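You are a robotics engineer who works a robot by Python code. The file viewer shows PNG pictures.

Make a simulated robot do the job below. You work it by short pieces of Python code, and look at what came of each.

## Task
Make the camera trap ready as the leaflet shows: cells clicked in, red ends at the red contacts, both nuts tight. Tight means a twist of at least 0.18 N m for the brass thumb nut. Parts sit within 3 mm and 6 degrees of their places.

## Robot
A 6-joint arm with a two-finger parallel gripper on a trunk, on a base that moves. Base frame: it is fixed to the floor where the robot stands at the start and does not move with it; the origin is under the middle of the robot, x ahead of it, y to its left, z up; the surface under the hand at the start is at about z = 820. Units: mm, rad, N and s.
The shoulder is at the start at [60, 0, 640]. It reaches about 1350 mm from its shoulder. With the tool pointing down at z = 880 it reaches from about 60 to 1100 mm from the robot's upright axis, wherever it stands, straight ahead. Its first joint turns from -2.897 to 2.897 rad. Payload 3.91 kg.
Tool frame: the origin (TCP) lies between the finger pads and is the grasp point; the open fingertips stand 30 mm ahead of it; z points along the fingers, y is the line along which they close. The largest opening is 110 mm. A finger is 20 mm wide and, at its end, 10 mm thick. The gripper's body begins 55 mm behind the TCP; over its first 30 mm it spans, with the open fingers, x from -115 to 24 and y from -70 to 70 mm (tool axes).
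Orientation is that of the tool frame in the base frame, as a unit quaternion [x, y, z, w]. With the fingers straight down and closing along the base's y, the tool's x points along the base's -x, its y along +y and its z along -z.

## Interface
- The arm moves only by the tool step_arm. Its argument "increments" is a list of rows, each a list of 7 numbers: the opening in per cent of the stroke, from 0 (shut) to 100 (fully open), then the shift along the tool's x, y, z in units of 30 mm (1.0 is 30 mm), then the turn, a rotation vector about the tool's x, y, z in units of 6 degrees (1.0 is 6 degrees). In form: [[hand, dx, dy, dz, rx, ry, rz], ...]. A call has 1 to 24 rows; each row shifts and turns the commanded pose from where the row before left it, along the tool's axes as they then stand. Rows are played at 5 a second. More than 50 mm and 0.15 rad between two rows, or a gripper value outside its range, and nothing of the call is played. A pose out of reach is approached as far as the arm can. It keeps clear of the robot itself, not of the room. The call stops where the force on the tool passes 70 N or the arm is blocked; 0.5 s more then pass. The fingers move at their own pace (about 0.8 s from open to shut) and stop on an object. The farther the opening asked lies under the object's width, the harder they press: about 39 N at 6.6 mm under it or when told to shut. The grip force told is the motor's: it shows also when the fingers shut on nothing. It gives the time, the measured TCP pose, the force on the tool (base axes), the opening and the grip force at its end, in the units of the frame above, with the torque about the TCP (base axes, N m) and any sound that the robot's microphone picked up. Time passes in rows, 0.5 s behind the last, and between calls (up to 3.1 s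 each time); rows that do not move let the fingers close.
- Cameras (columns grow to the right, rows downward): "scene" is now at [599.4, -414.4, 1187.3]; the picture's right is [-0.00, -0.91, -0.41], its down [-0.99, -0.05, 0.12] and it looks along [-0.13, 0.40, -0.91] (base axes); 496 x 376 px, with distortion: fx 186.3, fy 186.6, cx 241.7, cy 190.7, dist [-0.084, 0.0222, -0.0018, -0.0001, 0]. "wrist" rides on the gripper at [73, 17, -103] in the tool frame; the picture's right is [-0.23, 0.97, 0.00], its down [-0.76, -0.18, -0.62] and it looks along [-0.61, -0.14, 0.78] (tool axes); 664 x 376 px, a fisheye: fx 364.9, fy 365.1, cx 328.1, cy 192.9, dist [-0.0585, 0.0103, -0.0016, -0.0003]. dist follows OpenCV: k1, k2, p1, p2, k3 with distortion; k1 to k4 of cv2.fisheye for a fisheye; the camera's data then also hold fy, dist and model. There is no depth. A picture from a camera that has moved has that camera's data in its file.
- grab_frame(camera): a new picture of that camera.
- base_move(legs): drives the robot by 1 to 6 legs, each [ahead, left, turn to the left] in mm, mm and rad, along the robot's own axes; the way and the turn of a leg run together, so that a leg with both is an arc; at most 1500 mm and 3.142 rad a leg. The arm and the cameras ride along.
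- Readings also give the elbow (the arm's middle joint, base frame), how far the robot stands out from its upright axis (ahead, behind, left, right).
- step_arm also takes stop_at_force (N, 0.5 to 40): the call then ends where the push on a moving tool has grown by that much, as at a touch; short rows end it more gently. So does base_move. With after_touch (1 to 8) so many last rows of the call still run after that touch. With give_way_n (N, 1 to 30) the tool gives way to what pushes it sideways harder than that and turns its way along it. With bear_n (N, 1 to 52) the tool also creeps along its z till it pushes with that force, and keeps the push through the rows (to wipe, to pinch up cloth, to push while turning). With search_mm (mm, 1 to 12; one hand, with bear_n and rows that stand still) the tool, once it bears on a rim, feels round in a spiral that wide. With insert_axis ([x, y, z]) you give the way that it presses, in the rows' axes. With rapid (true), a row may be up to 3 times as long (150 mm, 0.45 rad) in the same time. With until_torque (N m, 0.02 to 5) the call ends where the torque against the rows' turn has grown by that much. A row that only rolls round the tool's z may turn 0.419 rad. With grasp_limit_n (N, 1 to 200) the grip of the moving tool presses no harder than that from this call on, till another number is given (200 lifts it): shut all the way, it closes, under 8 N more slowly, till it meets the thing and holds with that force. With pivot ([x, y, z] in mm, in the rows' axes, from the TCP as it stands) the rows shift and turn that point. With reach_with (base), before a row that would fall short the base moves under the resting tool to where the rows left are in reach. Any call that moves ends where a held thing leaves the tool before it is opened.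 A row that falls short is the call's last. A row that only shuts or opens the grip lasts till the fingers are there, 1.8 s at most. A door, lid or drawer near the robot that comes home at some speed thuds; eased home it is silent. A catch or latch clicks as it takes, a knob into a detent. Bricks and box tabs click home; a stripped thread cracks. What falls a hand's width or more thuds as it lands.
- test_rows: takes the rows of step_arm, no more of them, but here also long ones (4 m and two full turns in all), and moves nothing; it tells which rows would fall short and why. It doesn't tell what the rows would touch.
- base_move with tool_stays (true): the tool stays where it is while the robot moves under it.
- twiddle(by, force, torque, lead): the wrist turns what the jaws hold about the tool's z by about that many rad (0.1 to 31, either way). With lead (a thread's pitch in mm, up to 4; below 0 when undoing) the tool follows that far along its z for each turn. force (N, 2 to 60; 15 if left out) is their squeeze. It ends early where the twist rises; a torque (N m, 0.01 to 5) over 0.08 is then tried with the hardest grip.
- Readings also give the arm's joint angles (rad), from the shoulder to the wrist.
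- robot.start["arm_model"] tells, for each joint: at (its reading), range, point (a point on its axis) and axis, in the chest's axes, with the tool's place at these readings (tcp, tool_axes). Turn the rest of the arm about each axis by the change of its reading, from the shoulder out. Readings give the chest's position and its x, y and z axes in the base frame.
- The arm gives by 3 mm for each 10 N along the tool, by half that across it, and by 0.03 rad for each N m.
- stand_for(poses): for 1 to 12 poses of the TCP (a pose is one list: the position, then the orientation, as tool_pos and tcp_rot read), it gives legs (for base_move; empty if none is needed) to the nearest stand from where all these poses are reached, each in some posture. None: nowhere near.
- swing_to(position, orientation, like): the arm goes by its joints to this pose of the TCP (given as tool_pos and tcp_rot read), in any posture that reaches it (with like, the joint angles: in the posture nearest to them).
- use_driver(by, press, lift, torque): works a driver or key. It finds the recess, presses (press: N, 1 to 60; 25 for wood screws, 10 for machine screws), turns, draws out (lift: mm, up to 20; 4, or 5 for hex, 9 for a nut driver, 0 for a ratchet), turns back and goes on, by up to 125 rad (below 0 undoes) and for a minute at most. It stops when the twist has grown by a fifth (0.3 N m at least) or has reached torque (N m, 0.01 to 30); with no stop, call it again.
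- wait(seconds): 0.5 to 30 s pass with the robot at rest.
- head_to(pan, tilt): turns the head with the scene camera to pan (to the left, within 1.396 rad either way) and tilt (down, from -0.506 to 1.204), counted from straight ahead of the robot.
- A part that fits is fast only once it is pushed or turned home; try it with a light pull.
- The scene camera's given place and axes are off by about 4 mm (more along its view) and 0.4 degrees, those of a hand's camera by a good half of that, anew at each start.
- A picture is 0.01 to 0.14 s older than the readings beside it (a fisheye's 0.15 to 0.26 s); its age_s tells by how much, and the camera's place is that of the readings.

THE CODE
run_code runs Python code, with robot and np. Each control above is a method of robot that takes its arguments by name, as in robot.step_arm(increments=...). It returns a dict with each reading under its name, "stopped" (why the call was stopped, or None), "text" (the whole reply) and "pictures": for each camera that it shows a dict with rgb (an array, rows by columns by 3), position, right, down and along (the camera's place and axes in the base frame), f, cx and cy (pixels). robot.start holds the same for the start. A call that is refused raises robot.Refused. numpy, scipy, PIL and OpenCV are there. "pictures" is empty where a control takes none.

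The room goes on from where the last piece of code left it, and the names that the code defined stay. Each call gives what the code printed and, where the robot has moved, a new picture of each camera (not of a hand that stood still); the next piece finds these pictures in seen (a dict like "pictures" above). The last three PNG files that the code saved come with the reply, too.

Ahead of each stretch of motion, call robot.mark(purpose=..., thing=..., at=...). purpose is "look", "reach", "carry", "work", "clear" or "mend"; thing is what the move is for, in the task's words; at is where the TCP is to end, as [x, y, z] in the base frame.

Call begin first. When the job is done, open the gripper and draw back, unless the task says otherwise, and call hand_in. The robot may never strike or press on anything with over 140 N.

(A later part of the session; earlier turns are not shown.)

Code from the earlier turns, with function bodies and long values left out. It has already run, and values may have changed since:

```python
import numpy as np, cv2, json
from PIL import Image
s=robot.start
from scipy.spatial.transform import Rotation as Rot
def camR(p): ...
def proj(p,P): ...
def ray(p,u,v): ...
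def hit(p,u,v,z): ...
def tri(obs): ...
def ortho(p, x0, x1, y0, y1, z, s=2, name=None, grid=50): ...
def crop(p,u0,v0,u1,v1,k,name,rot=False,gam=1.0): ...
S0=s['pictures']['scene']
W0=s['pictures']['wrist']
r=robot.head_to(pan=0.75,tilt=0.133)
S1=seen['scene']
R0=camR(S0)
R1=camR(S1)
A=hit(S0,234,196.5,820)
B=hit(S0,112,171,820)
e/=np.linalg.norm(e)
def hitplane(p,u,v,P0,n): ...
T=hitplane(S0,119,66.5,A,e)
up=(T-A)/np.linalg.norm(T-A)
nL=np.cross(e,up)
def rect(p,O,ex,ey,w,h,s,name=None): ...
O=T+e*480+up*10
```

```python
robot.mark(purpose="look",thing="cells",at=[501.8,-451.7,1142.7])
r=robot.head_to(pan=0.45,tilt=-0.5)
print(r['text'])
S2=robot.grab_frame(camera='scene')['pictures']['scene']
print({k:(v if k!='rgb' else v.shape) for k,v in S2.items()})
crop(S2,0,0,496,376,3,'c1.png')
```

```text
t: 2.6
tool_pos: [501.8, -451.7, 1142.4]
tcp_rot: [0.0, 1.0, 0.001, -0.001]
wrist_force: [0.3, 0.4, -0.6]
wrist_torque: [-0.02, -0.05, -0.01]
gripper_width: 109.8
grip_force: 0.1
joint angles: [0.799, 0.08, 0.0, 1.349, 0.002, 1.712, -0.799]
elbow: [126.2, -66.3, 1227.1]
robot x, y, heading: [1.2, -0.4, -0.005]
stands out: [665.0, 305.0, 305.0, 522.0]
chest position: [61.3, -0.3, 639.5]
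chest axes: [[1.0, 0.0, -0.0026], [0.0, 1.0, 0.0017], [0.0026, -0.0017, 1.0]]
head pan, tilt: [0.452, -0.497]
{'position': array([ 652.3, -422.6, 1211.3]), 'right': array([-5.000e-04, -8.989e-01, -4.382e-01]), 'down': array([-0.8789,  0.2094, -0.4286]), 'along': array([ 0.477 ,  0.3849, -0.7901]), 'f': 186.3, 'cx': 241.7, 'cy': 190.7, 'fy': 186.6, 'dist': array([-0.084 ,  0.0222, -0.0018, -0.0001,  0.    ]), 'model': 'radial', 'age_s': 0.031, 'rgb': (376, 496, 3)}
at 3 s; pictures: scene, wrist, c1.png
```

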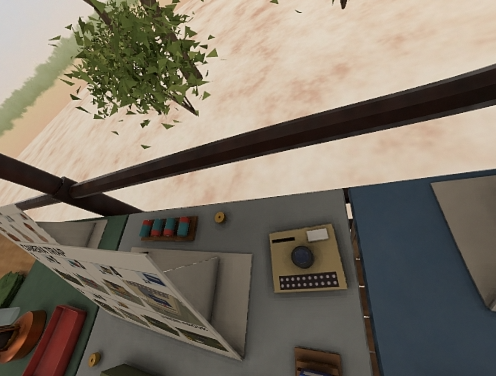

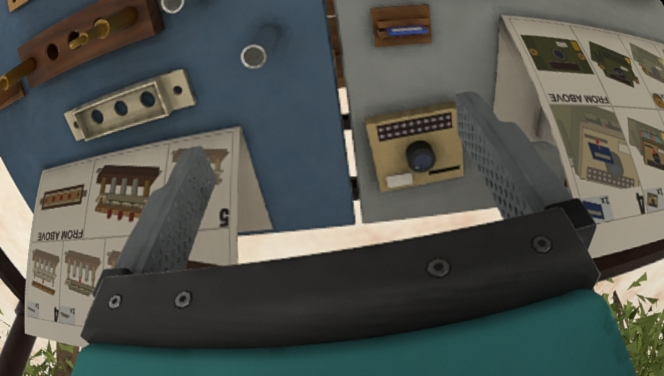

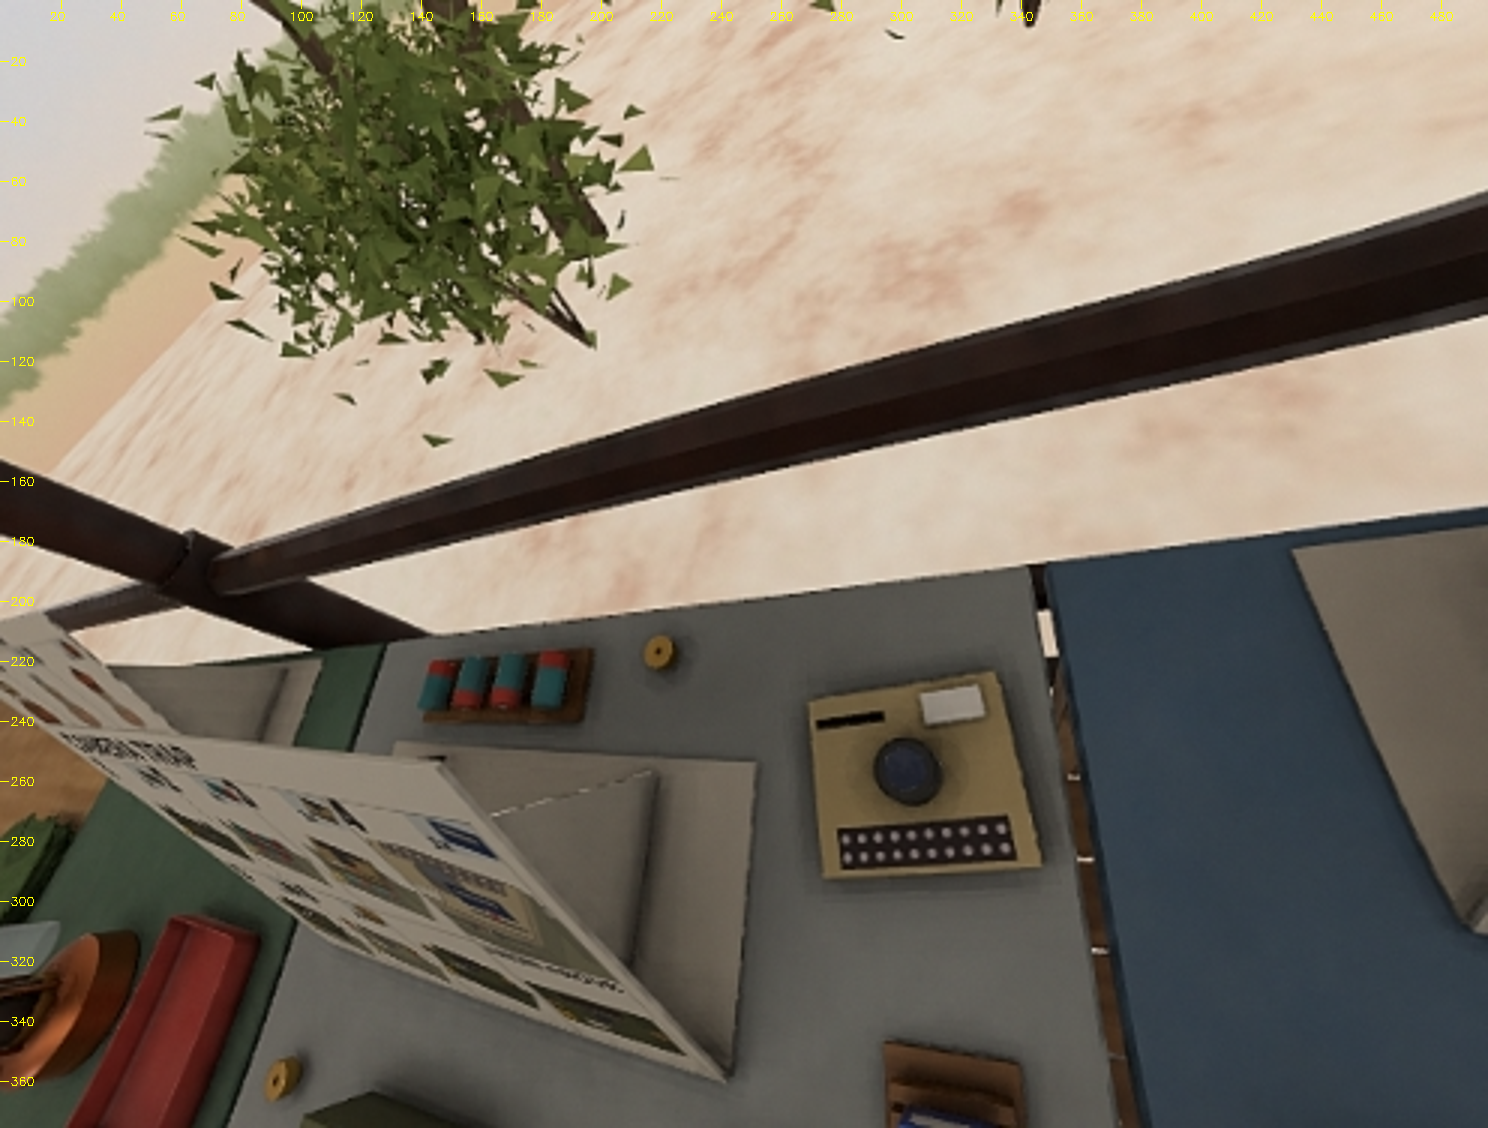

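```python
S2=seen['scene']
crop(S2,130,200,240,260,14,'c1.png',gam=0.7)
crop(S0,120,45,230,105,14,'c2.png',gam=0.7)
ortho(S2,680,950,-480,200,820,2.5,'o0.png');
print('nut',tri([(S0,207.3,63.5),(S1,287,63),(S2,219,216.5)]))
print('rail joint',tri([(S1,128,62),(S2,70,190)]))
# head pivot
A_=np.zeros((9,6)); b_=np.zeros(9)
for i,p in enumerate([S0,S1,S2]):
    A_[3*i:3*i+3,:3]=np.eye(3); A_[3*i:3*i+3,3:]=camR(p).T; b_[3*i:3*i+3]=p['position']
x_=np.linalg.lstsq(A_,b_,rcond=None); print(x_[0],x_[1])
```

```text
nut (array([ 822.41579809, -172.32155788,  828.57049376]), [[-0.3, 0.1], [-0.3, -0.3], [0.5, 0.1]])
rail joint (array([ 895.93952552,  220.60793397, 1027.35902188]), [[-0.5, -0.1], [0.5, 0.2]])
[ 5.87117679e+02 -4.51904408e+02  1.27309983e+03  6.42888388e-01
 -2.46152476e+01  9.11929705e+01] [0.05259113]
at 3 s; pictures: c1.png, c2.png, o0.png
```

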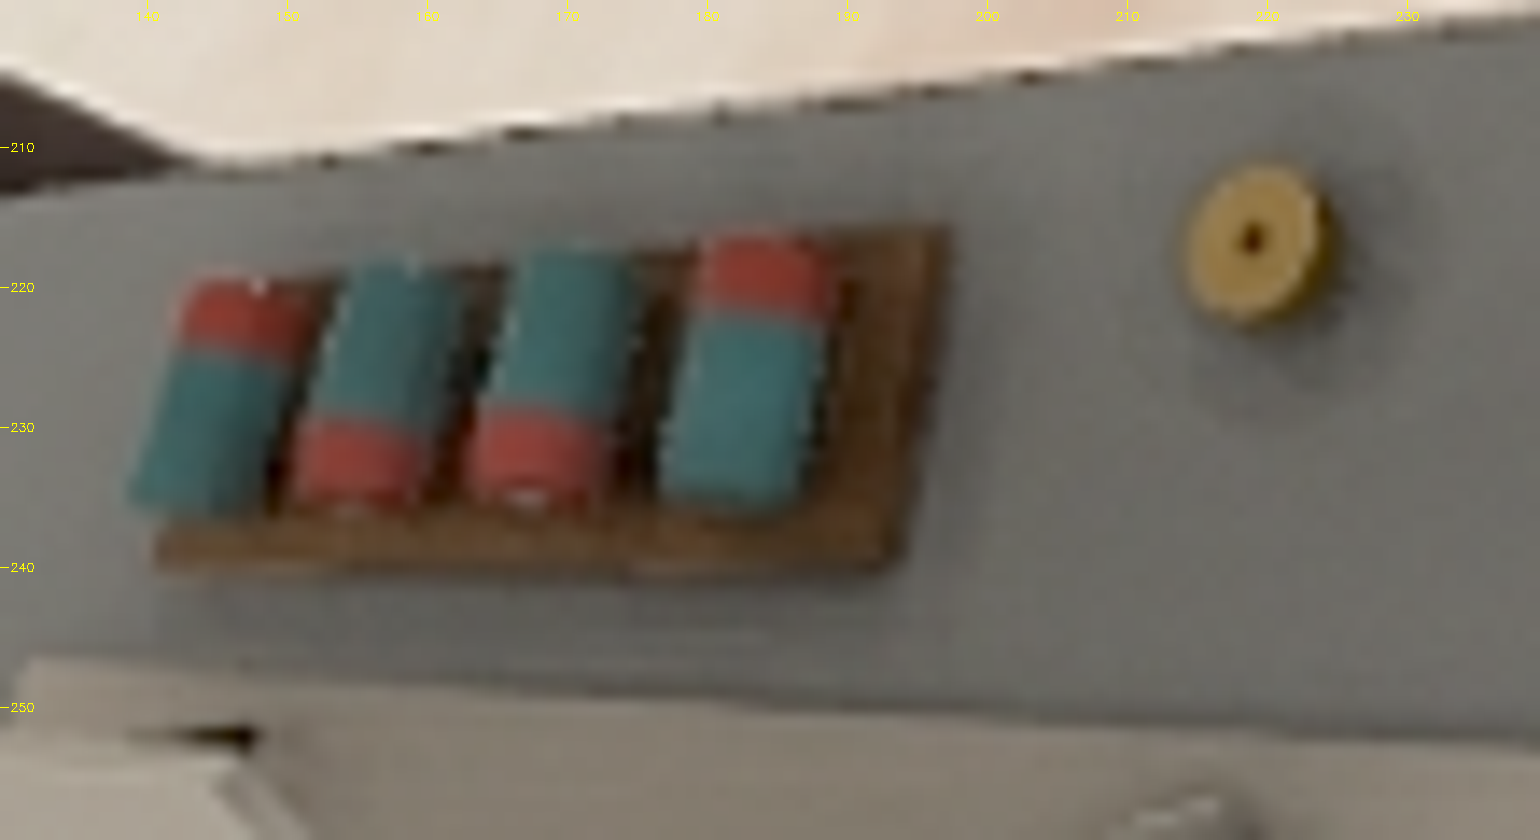

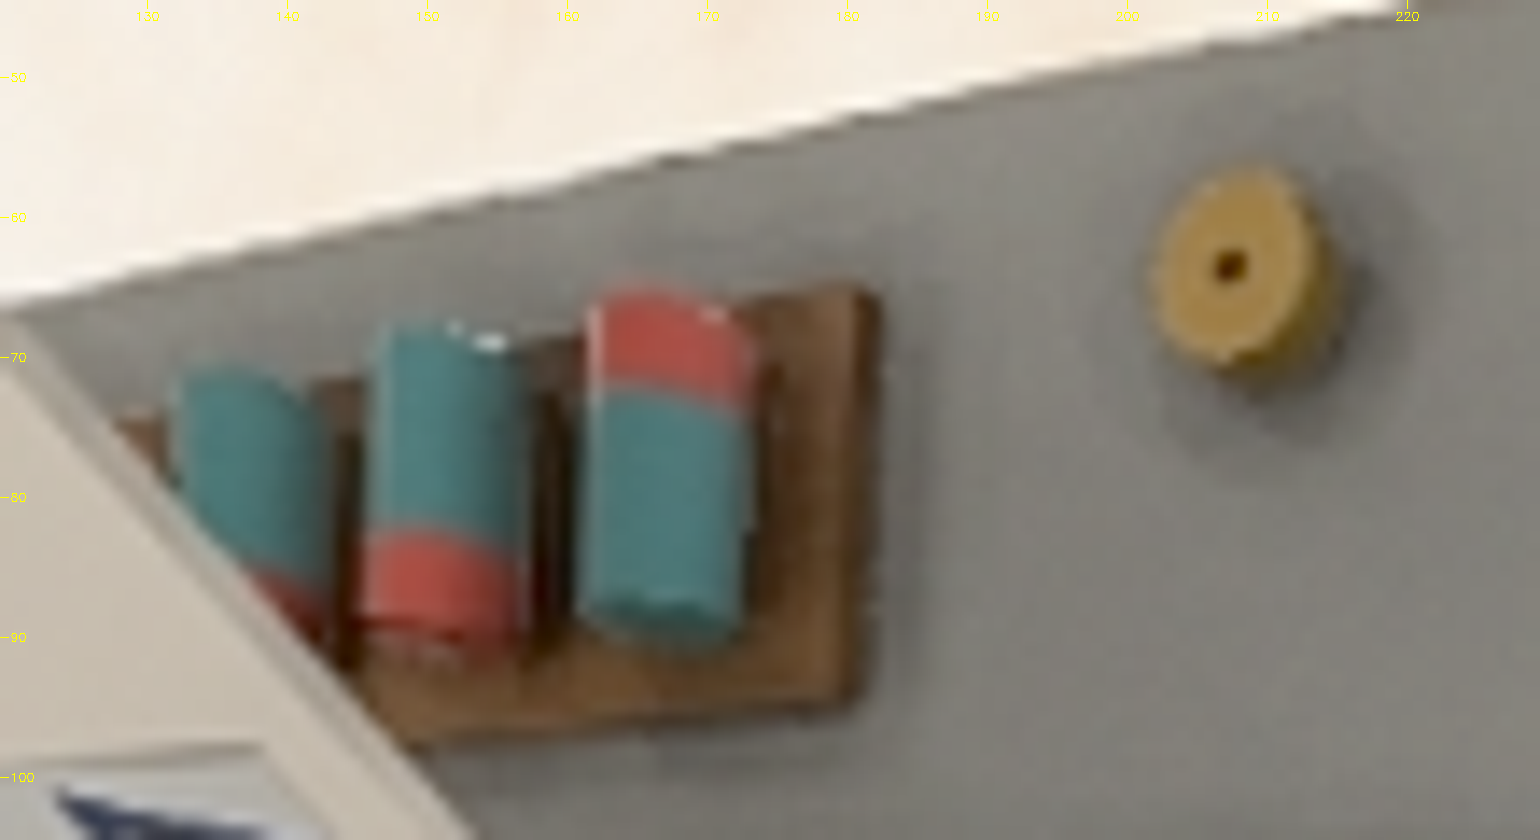

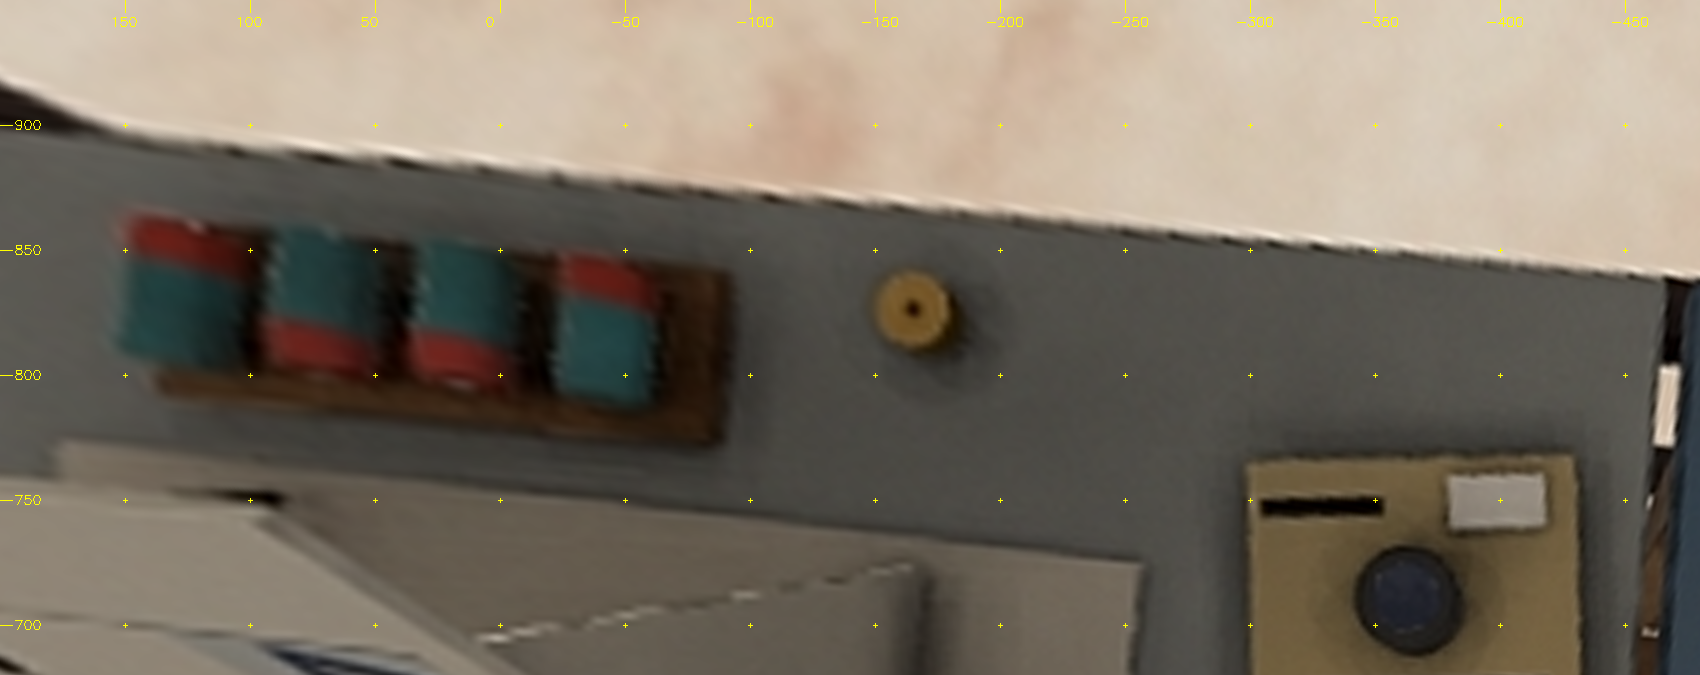

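```python
crop(S1,120,200,440,376,5,'c1.png',gam=0.7)
crop(W0,540,170,664,330,8,'c2.png',gam=0.6)
n_=np.array([e[1],-e[0],0])
def ab(P): P=np.asarray(P); return np.round([P@n_,P@e,P[2]],1)
# rail: find a,z such that its edges match in several pictures
def line_az(p,u,v):
    r=ray(p,u,v); o=np.asarray(p['position']); return ab(o)[[0,2]],np.array([r@n_,r[2]])
for nm,p,u,v in [('S2 top',S2,300,117),('S2 bot',S2,300,144),('S2 top',S2,150,157),('S2 bot',S2,150,179),('S0 bot',S0,80,22),('S1 bot',S1,160,57),('S1 top',S1,140,48),('W0',W0,630,249),('W0',W0,630,270)]:
    o,d=line_az(p,u,v); print(nm,o,np.degrees(np.arctan2(d[1],d[0])).round(1))
ortho(S1,0,450,-500,400,815,1.8,'o0.png');
```

```text
S2 top [ 697.9 1211.3] -42.6
S2 bot [ 697.9 1211.3] -50.0
S2 top [ 697.9 1211.3] -42.3
S2 bot [ 697.9 1211.3] -51.5
S0 bot [ 644.4 1187.3] -43.7
S1 bot [ 641.5 1204.1] -45.2
S1 top [ 641.5 1204.1] -37.8
W0 [ 476.6 1245.5] -35.0
W0 [ 476.6 1245.5] -30.8
at 3 s; pictures: c1.png, c2.png, o0.png
```

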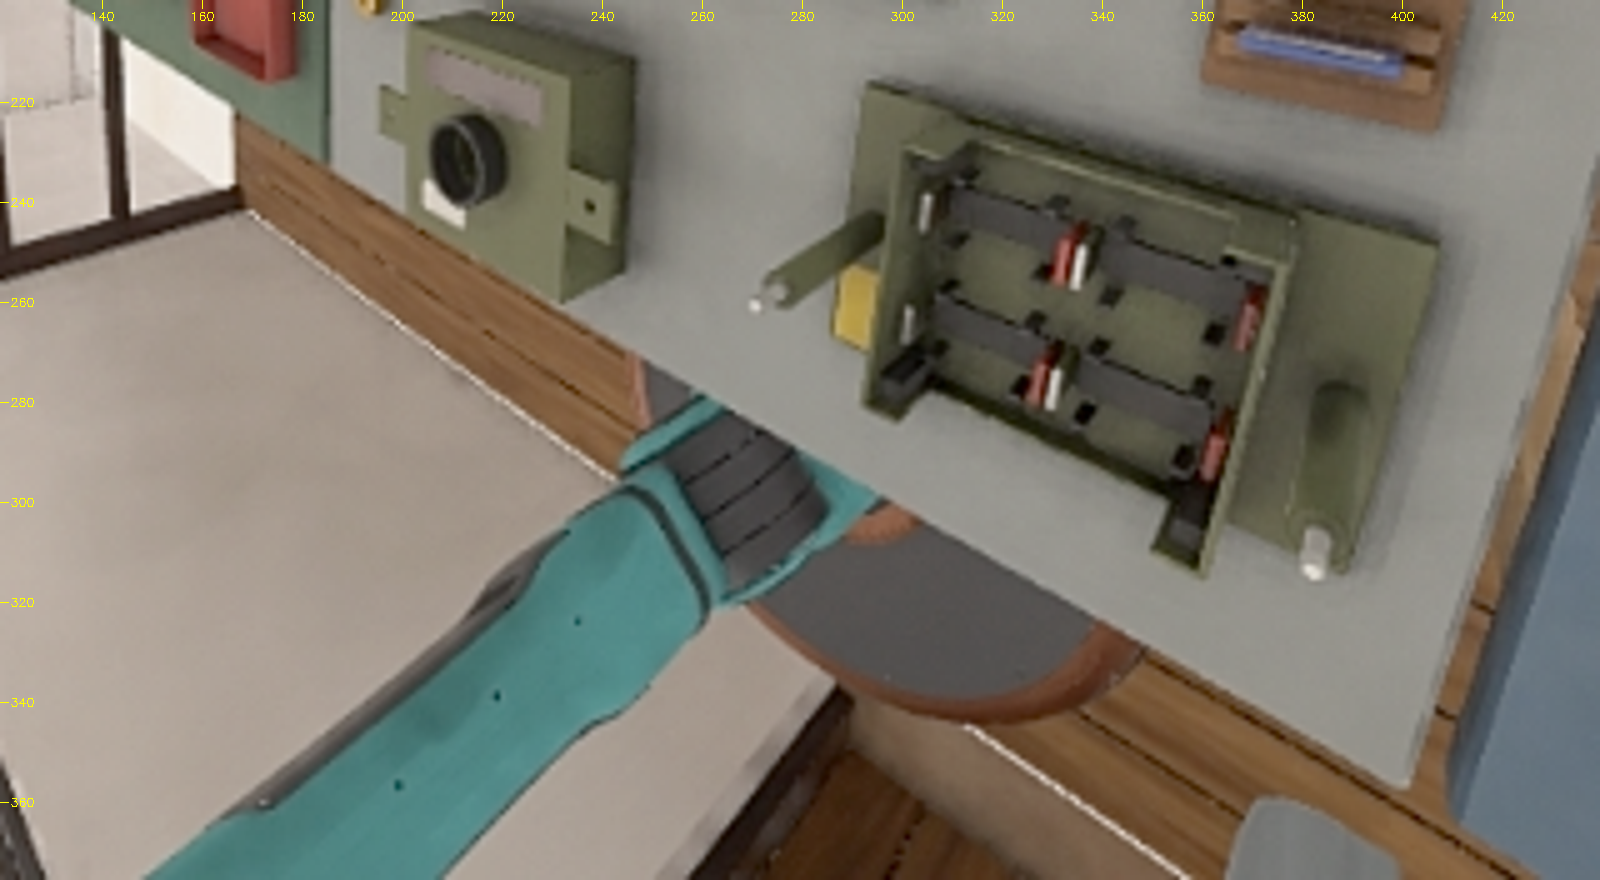

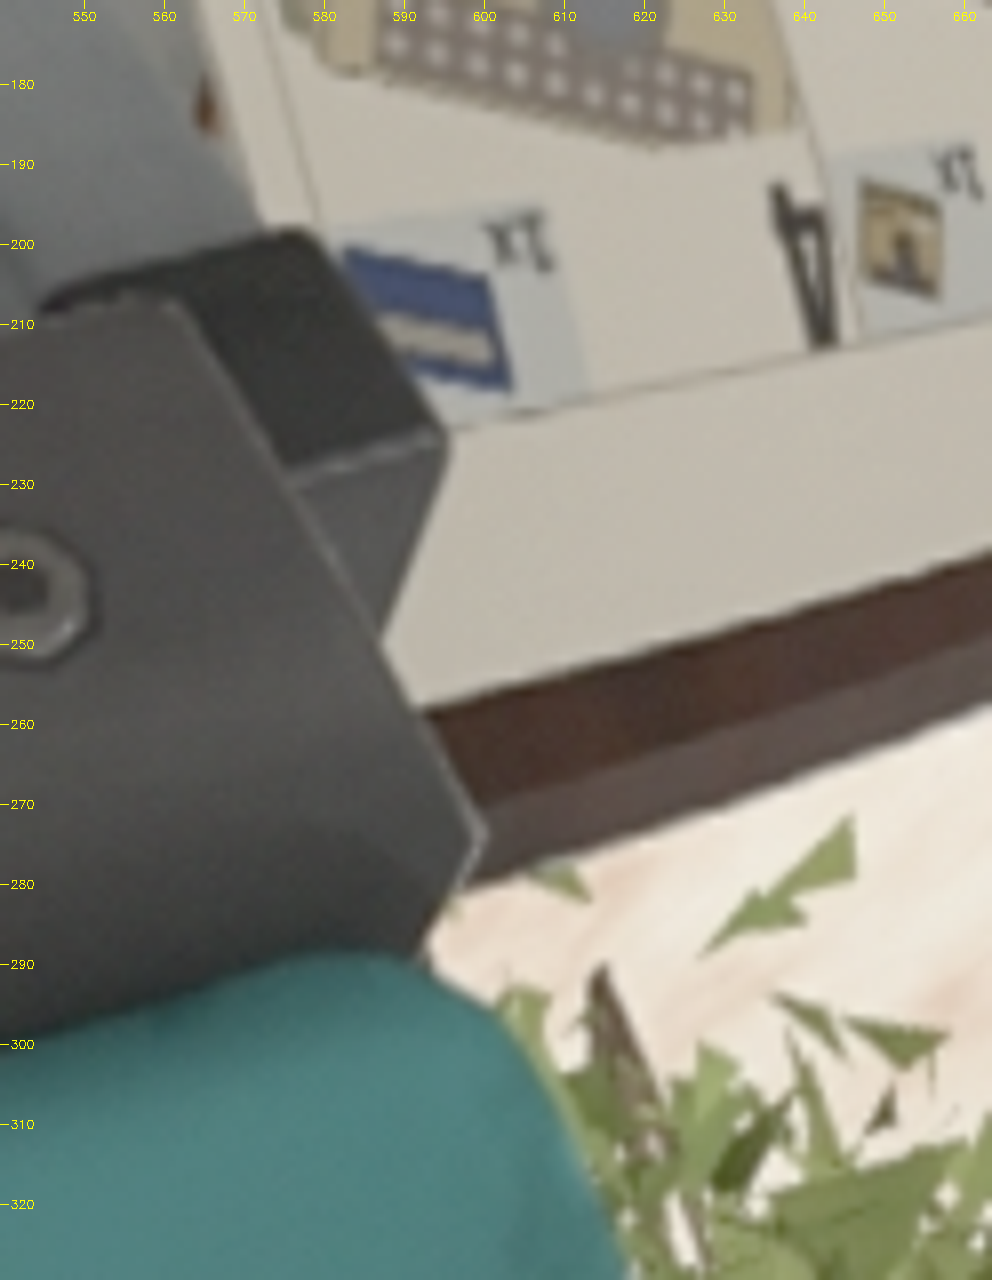

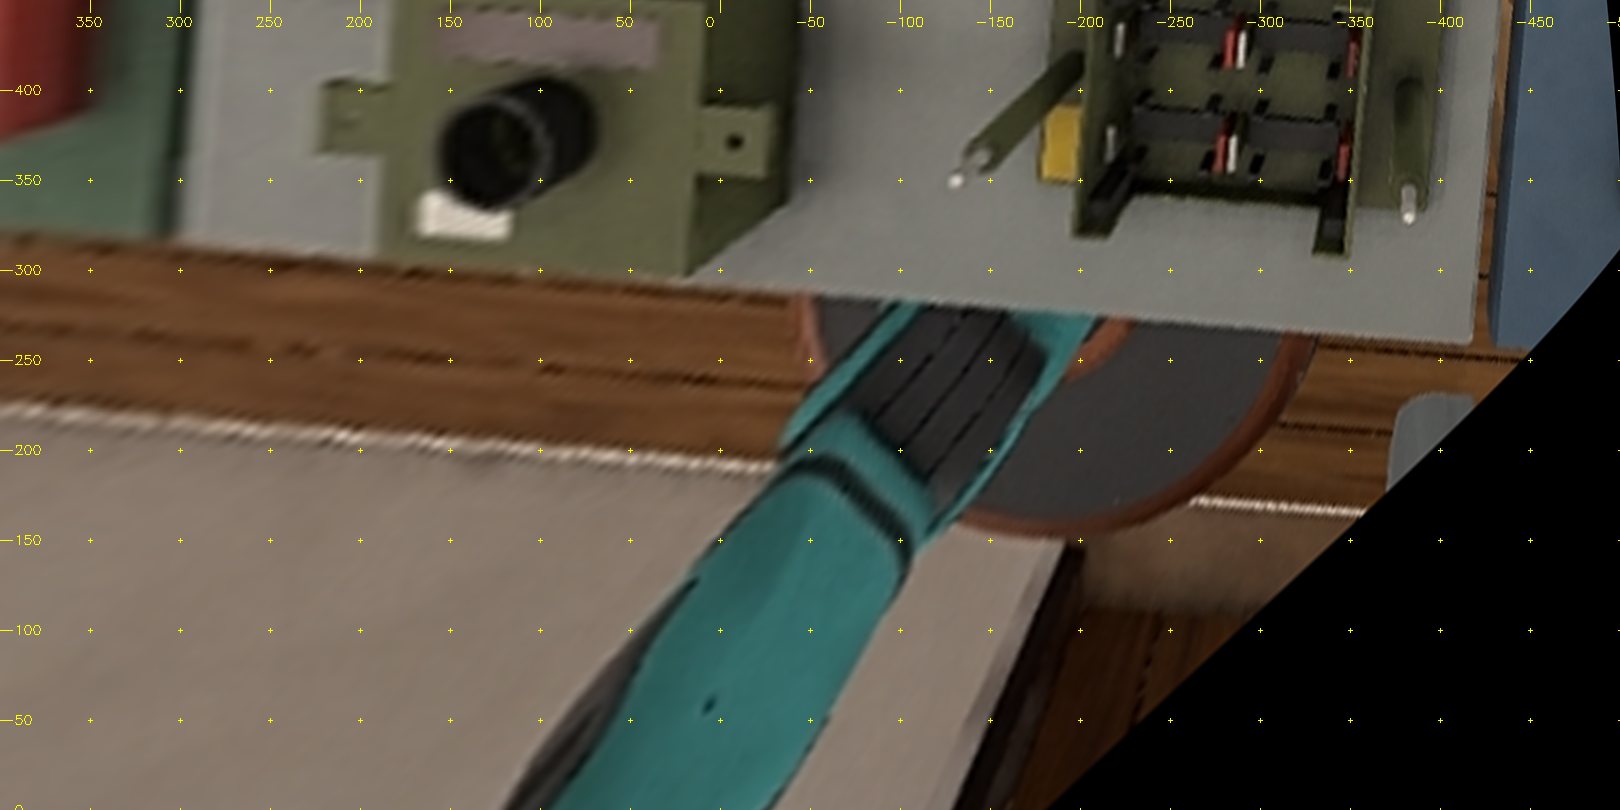

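```python
from scipy.optimize import least_squares
AM=s['arm_model']; JI=[0,1,3,4,5,6]
def fk(q,chest):
    # returns tcp, R, joint points, joint axes in base frame
    R=np.eye(3); t=np.zeros(3); pts=[]; axs=[]
    for i in range(7):
        P=np.array(AM['point'][i]); a=np.array(AM['axis'][i],float)
        pts.append(R@P+t); axs.append(R@a)
        if i==2: continue
        Ri=Rot.from_rotvec(a/np.linalg.norm(a)*(q[i]-AM['at'][i])).as_matrix()
        t=R@(P-Ri@P)+t; R=R@Ri
    c0,CR=chest
    tcp=CR@(R@np.array(AM['tcp'])+t)+c0
    TR=CR@R@np.array(AM['tool_axes']).T
    return tcp,TR,np.array(pts)@CR.T+c0,np.array(axs)@CR.T
def chest_of(r): return np.array(r['chest position']),np.array(r['chest axes']).T
def ik(P,R,chest,q0):
    q0=np.array(q0,float)
    def f(x):
        q=q0.copy(); q[JI]=x; p,T,_,_=fk(q,chest)
        return np.r_[(p-P)/200,Rot.from_matrix(T@R.T).as_rotvec()]
    o=least_squares(f,q0[JI]); q=q0.copy(); q[JI]=o.x; return q,o.cost
print(fk(s['joint angles'],chest_of(s))[:2])
R_DOWN=Rot.from_quat([0,1,0,0]).as_matrix()
def Rz(d): return Rot.from_euler('z',d,degrees=True).as_matrix()
def Rax(ax,d): ax=np.asarray(ax,float); return Rot.from_rotvec(ax/np.linalg.norm(ax)*np.radians(d)).as_matrix()
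def Ryaw(d): return Rz(d)@R_DOWN
def AB(a,b,z): return a*n_+b*e+np.array([0,0,z])
for sa in (60,150,200,240):
  for phi in (0,10,15,20,25,30):
    c0=AB(sa,-80,639.5); ch=(c0,np.eye(3))
    R=Rax(e,phi)@Ryaw(173.2); tip=AB(810,35,838); P=tip-30*R[:,2]
    q,c=ik(P,R,ch,[0,0.4,0,1.5,0,1.2,-2.9])
    _,_,pts,axs=fk(q,ch); w=pts[5]; d=-axs[4]
    top=AB(710,0,1081); nn=np.cross(d,e); nn/=np.linalg.norm(nn); 
    print(sa,phi,q.round(2),'axis-to-leaflet-top',round(abs((w-top)@nn),1)*np.sign((w-top)@nn*nn[2]),'along',round((top-w)@d), 'upper arm a at 820',round(ab(pts[1]+(pts[3]-pts[1])*(180/(pts[3][2]-640)))[0]))
```

```text
(array([ 498.35808329, -449.36828187, 1146.1229424 ]), array([[-1.00000904e+00, -2.85376072e-04,  3.95565349e-03],
       [-2.72003657e-04,  1.00000422e+00, -1.28510801e-03],
       [-3.95529268e-03, -1.28621634e-03, -1.00001334e+00]]))
60 0 [-0.03  0.31  0.    1.56  0.    1.27 -2.99] axis-to-leaflet-top 22.3 along 102 upper arm a at 820 131
60 10 [-0.02  0.38  0.    1.47  0.03  1.47 -3.01] axis-to-leaflet-top 27.6 along 142 upper arm a at 820 146
60 15 [-0.02  0.42  0.    1.42  0.04  1.56 -3.01] axis-to-leaflet-top 27.3 along 163 upper arm a at 820 154
60 20 [-0.02  0.45  0.    1.38  0.05  1.66 -3.01] axis-to-leaflet-top 25.1 along 183 upper arm a at 820 162
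60 25 [-0.01  0.49  0.    1.34  0.06  1.75 -3.01] axis-to-leaflet-top 21.2 along 203 upper arm a at 820 171
60 30 [-0.01  0.52  0.    1.3   0.07  1.84 -3.01] axis-to-leaflet-top 15.7 along 223 upper arm a at 820 180
150 0 [-0.05  0.17  0.    1.76  0.    1.22 -2.97] axis-to-leaflet-top 27.3 along 101 upper arm a at 820 192
150 10 [-0.04  0.23  0.    1.68  0.03  1.41 -2.99] axis-to-leaflet-top 36.2 along 140 upper arm a at 820 205
150 15 [-0.04  0.27  0.    1.64  0.04  1.5  -3.  ] axis-to-leaflet-top 38.1 along 161 upper arm a at 820 211
150 20 [-0.03  0.3   0.    1.6   0.05  1.58 -3.  ] axis-to-leaflet-top 38.4 along 181 upper arm a at 820 218
150 25 [-0.03  0.34  0.    1.57  0.06  1.67 -3.  ] axis-to-leaflet-top 37.2 along 201 upper arm a at 820 226
150 30 [-0.03  0.37  0.    1.54  0.07  1.76 -3.  ] axis-to-leaflet-top 34.6 along 221 upper arm a at 820 233
200 0 [-0.06  0.09  0.    1.86  0.    1.2  -2.96] axis-to-leaflet-top 29.1 along 101 upper arm a at 820 227
200 10 [-0.05  0.15  0.    1.78  0.03  1.38 -2.98] axis-to-leaflet-top 39.6 along 139 upper arm a at 820 239
200 15 [-0.05  0.19  0.    1.75  0.05  1.47 -2.99] axis-to-leaflet-top 42.4 along 160 upper arm a at 820 246
200 20 [-0.04  0.22  0.    1.71  0.06  1.55 -2.99] axis-to-leaflet-top 43.8 along 180 upper arm a at 820 252
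200 25 [-0.04  0.25  0.    1.68  0.07  1.64 -3.  ] axis-to-leaflet-top 43.8 along 200 upper arm a at 820 259
200 30 [-0.03  0.29  0.    1.65  0.08  1.72 -3.  ] axis-to-leaflet-top 42.6 along 220 upper arm a at 820 266
240 0 [-0.08  0.02  0.    1.93  0.    1.19 -2.95] axis-to-leaflet-top 30.1 along 100 upper arm a at 820 255
240 10 [-0.06  0.09  0.    1.86  0.03  1.37 -2.97] axis-to-leaflet-top 41.6 along 139 upper arm a at 820 267
240 15 [-0.06  0.12  0.    1.83  0.05  1.45 -2.98] axis-to-leaflet-top 45.1 along 159 upper arm a at 820 274
240 20 [-0.05  0.16  0.    1.8   0.06  1.54 -2.98] axis-to-leaflet-top 47.2 along 179 upper arm a at 820 280
240 25 [-0.05  0.19  0.    1.77  0.07  1.62 -2.99] axis-to-leaflet-top 48.1 along 199 upper arm a at 820 286
240 30 [-0.04  0.22  0.    1.74  0.08  1.7  -2.99] axis-to-leaflet-top 47.8 along 219 upper arm a at 820 293
at 3 s; pictures: none, as the robot has not moved
```

```python
from scipy.spatial.transform import Slerp
ST={'P':np.array([501.8,-451.7,1142.5]),'R':R_DOWN.copy(),'g':100.0,'last':r}
def meas(r): return np.array(r['tool_pos'],float),Rot.from_quat(r['tcp_rot']).as_matrix()
def mix(A,B,t):
    return (A[0]+(B[0]-A[0])*t, A[1]@Rot.from_rotvec(Rot.from_matrix(A[1].T@B[1]).as_rotvec()*t).as_matrix(), A[2]+(B[2]-A[2])*t)
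def plan(wps,v=46,w=0.14,blend=40,ease=1.5,start=None):
    K=[start or (ST['P'],ST['R'],ST['g'])]
    for x in wps:
        K.append((np.array(x[0],float), x[1] if len(x)>1 and x[1] is not None else K[-1][1], x[2] if len(x)>2 and x[2] is not None else K[-1][2]))
    def cost(A,B): return max(np.linalg.norm(A[0]-B[0])/v,Rot.from_matrix(A[1].T@B[1]).magnitude()/w,abs(A[2]-B[2])/60,1e-6)
    D=[K[0]]; cur=K[0]
    for i in range(1,len(K)):
        if i<len(K)-1:
            l0=np.linalg.norm(K[i][0]-K[i-1][0]); l1=np.linalg.norm(K[i+1][0]-K[i][0])
            b=blend[i-1] if hasattr(blend,'__len__') else blend
            A=mix(K[i],K[i-1],min(.45,b/max(l0,1e-6))); B=mix(K[i],K[i+1],min(.45,b/max(l1,1e-6)))
            D+=[mix(cur,A,t) for t in np.linspace(0,1,12)[1:]]
            D+=[mix(mix(A,K[i],t),mix(K[i],B,t),t) for t in np.linspace(0,1,12)[1:]]; cur=B
        else: D+=[mix(cur,K[i],t) for t in np.linspace(0,1,12)[1:]]
    c=np.r_[0,np.cumsum([cost(a,b) for a,b in zip(D[:-1],D[1:])])]
    N=max(1,int(np.ceil(c[-1]+ease-1e-6))); 
    tt=np.linspace(0,N,2001); ea=max(min(ease,N/2),1e-3); vel=np.minimum(1,np.minimum(tt,N-tt)/ea); ss=np.cumsum(vel); ss=(ss-ss[0])/(ss[-1]-ss[0])*c[-1]
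    out=[]
    for k in range(1,N+1):
        x=np.interp(k,tt,ss); j=min(np.searchsorted(c,x,side='right')-1,len(D)-2)
        out.append(mix(D[j],D[j+1],(x-c[j])/(c[j+1]-c[j])))
    out[-1]=K[-1]
    return out
def torows(poses,start=None):
    P,R=(start or (ST['P'],ST['R']))[:2]; rows=[]
    for p,Q,g in poses:
        rows.append([float(np.clip(g,0,100))]+(R.T@(p-P)/30).tolist()+(Rot.from_matrix(R.T@Q).as_rotvec()/np.radians(6)).tolist()); P,R=p,Q
    return rows
def brief(r):
    ST['last']=r; P,R=meas(r)
    print('t',r['t'],'stop:',r['stopped'],'| pos',P,'ab',ab(P),'err',(P-ST['P']).round(1),np.degrees(Rot.from_matrix(R@ST['R'].T).as_rotvec()).round(2),'| F',r['wrist_force'],'T',r['wrist_torque'],'| w',r['gripper_width'],'gf',r['grip_force'],'| q',r['joint angles'])
    known=('t:','tool_pos','tcp_rot','wrist_force:','wrist_torque:','gripper_width','grip_force','joint angles','elbow','robot x','stands out','chest','head pan')
    for l in r['text'].split('\n'):
        if not l.startswith(known): print('   >',l)
def sync(r):
    ST['P'],ST['R']=meas(r)
def play(poses,**kw):
    for i in range(0,len(poses),24):
        ch=poses[i:i+24]
        r=robot.step_arm(increments=torows(ch),**kw)
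        ST['P'],ST['R'],ST['g']=ch[-1]
        brief(r)
        if r['stopped']: sync(r); break
    return r
def go(wps,v=46,w=0.14,blend=40,ease=1.5,hold=0,**kw):
    ps=plan(wps,v,w,blend,ease); return play(ps+[ps[-1]]*hold,**kw)
def snap(c): return robot.grab_frame(camera=c)['pictures'][c]
robot.mark(purpose="reach",thing="cell",at=[560,-330,1145])
r=go([([560,-330,1145],Ryaw(57),100)])
robot.mark(purpose="look",thing="room between forearm and leaflet",at=[560,-330,1145])
Sa=snap('scene'); Wa=snap('wrist')
r=robot.head_to(pan=1.39,tilt=0.35); brief(r); ra=r
Sb=snap('scene'); print(Sb['position'])
crop(Sb,0,0,496,376,3,'c1.png')
```

```text
t 5.6 stop: None | pos [ 559.3 -328.5 1147.6] ab [ 594.4 -259.6 1147.6] err [-0.7  1.5  2.6] [-0.1  -0.05 -0.03] | F [-0.1, 0.2, 0.2] T [-0.02, -0.02, -0.04] | w 109.8 gf 0.0 | q [0.585, 0.019, 0.0, 1.41, 0.0, 1.707, -1.58]
   > joints allow a turn about the tool's z of: [4.538, -1.396]
t 7.2 stop: None | pos [ 559.4 -328.6 1147.4] ab [ 594.5 -259.7 1147.4] err [-0.6  1.4  2.4] [-0.1  -0.05 -0.03] | F [0.3, 0.8, 0.4] T [0.02, -0.03, -0.07] | w 109.8 gf 0.0 | q [0.585, 0.019, 0.0, 1.41, 0.0, 1.707, -1.58]
[ 523.  -213.8 1259.3]
at 7 s; pictures: scene, wrist, c1.png
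```

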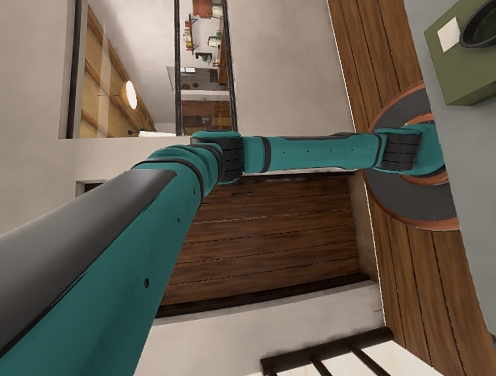

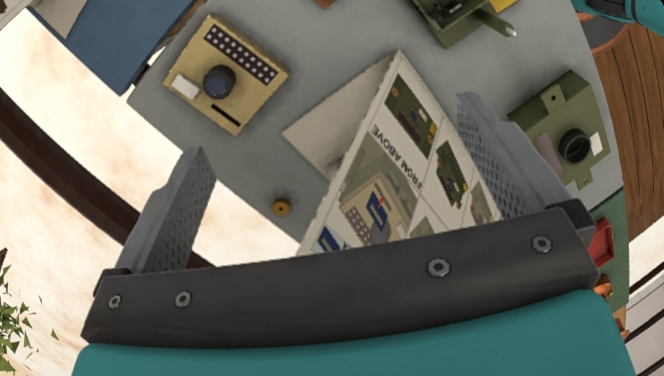

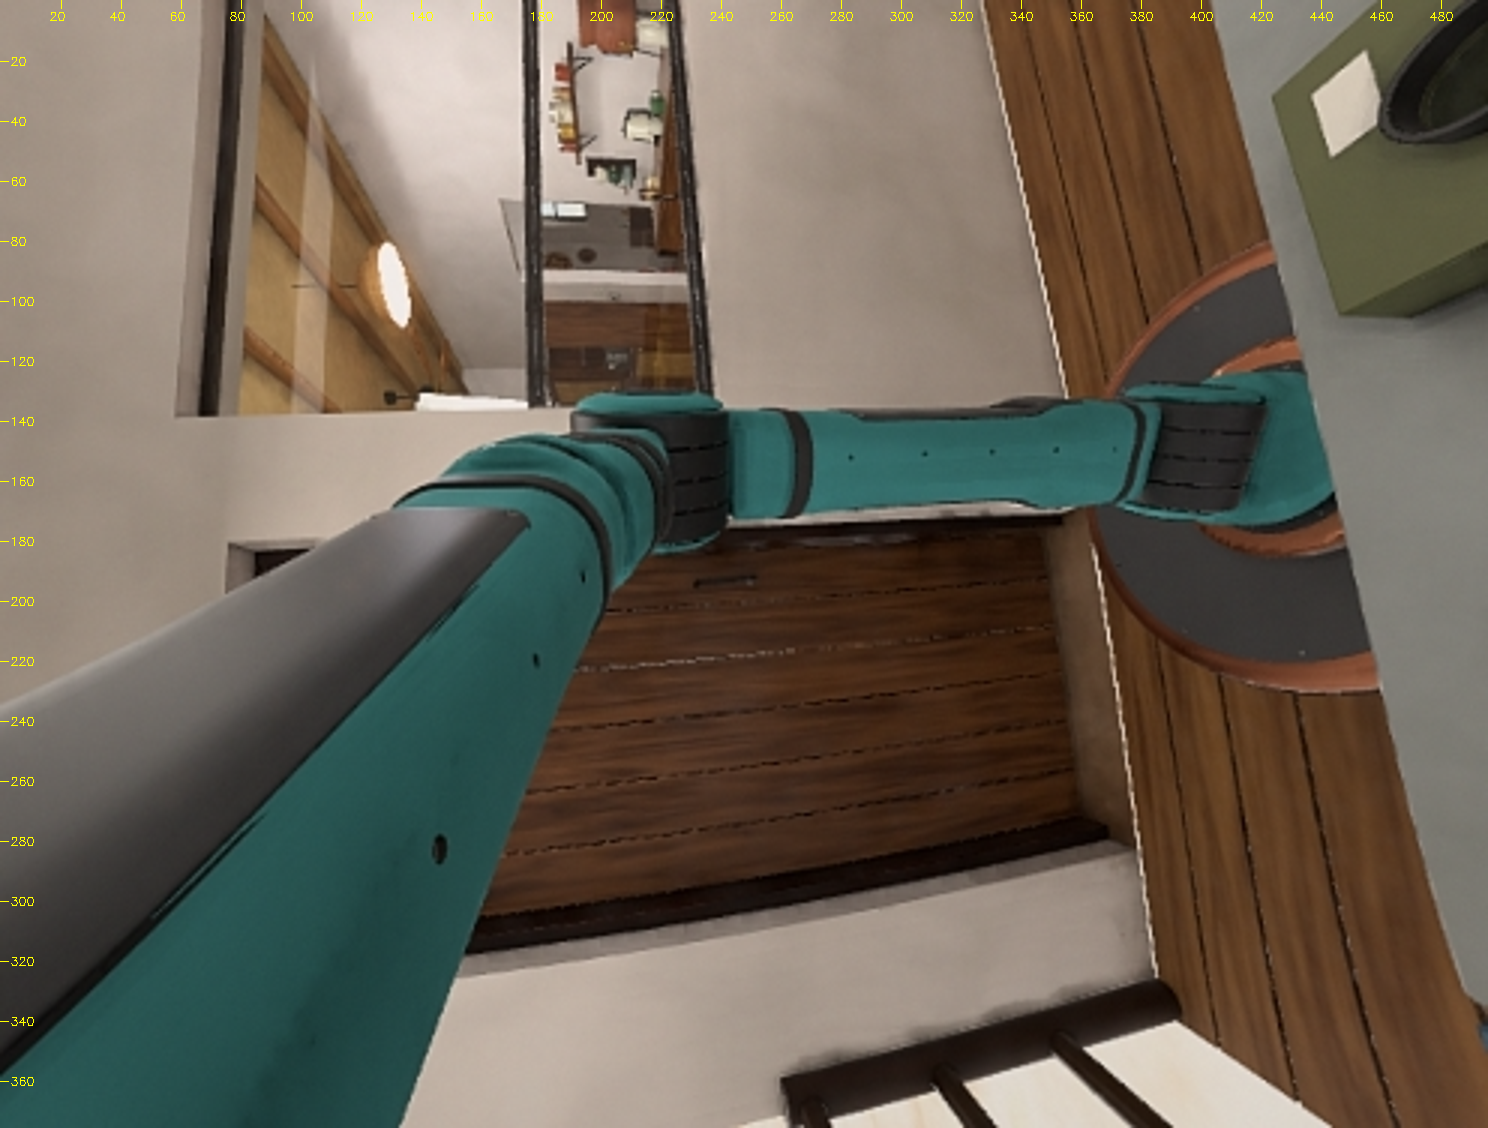

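```python
Sb=seen['scene']
q=ra['joint angles']; tcp,TR,pts,axs=fk(q,chest_of(ra)); print(tcp,ra['tool_pos'],pts[3],ra['elbow'],pts[5])
off=np.array(ra['tool_pos'])-tcp
w=pts[5]+off; d=-axs[4]/np.linalg.norm(axs[4]); nrm=axs[3]/np.linalg.norm(axs[3]); dn=np.cross(nrm,d); dn*=-np.sign(dn[2])
print('cam in forearm frame',[(Sb['position']-w)@x for x in (d,nrm,dn)])
for uv in [(146,282),(178,219.5),(194,192)]:
    X=hitplane(Sb,*uv,w,nrm); print('dot',(X-w)@d,(X-w)@dn)
for uv in [(133,375),(150,325),(170,272),(185,237),(200,205),(0,234),(60,203),(130,169)]:
    rr=ray(Sb,*uv); m=np.cross(rr,d); m/=np.linalg.norm(m); dist=(Sb['position']-w)@m
    t=np.linalg.lstsq(np.c_[d,-rr],Sb['position']-w,rcond=None)[0]
    print('sil',uv,'r',round(dist,1),'normal(side,down)',round(m@nrm,2),round(m@dn,2),'along',t[0].round())
# upper arm
du=pts[3]-pts[1]; du/=np.linalg.norm(du); fu=np.cross(nrm,du); fu*=np.sign(fu[0])
for uv in [(283,152),(307.5,151),(330.5,150),(352,149.5),(371,149.5),(400,152),(420,153)]:
    X=hitplane(Sb,*uv,pts[1],nrm); print('upper',((X-pts[1])@du).round(),((X-pts[1])@fu).round())
crop(Sa,0,0,496,376,3,'c1.png'); crop(Wa,150,0,664,300,3,'c2.png')
```

```text
[ 554.75904181 -326.35121347 1150.21087947] [559.4, -328.6, 1147.4] [ 107.54894167  -30.20540852 1231.97073989] [108.4, -33.1, 1229.6] [ 553.768515   -325.67214202 1355.21182589]
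cam in forearm frame [np.float64(104.77613657092782), np.float64(75.64244007689125), np.float64(79.03181257743049)]
dot 175.96991840444292 33.23717602246455
dot 241.3312370078319 32.13711159866013
dot 305.28640144343905 32.94009162247489
sil (133, 375) r 41.2 normal(side,down) -0.41 0.91 along 145.0
sil (150, 325) r 40.1 normal(side,down) -0.42 0.91 along 165.0
sil (170, 272) r 39.4 normal(side,down) -0.42 0.91 along 200.0
sil (185, 237) r 39.9 normal(side,down) -0.42 0.91 along 241.0
sil (200, 205) r 41.9 normal(side,down) -0.4 0.92 along 306.0
sil (0, 234) r -38.2 normal(side,down) -0.92 0.4 along 167.0
sil (60, 203) r -39.4 normal(side,down) -0.92 0.39 along 194.0
sil (130, 169) r -39.6 normal(side,down) -0.92 0.38 along 269.0
upper 419.0 -9.0
upper 341.0 -10.0
upper 257.0 -14.0
upper 176.0 -11.0
upper 108.0 0.0
upper 58.0 59.0
upper 11.0 87.0
at 7 s; pictures: c1.png, c2.png
```

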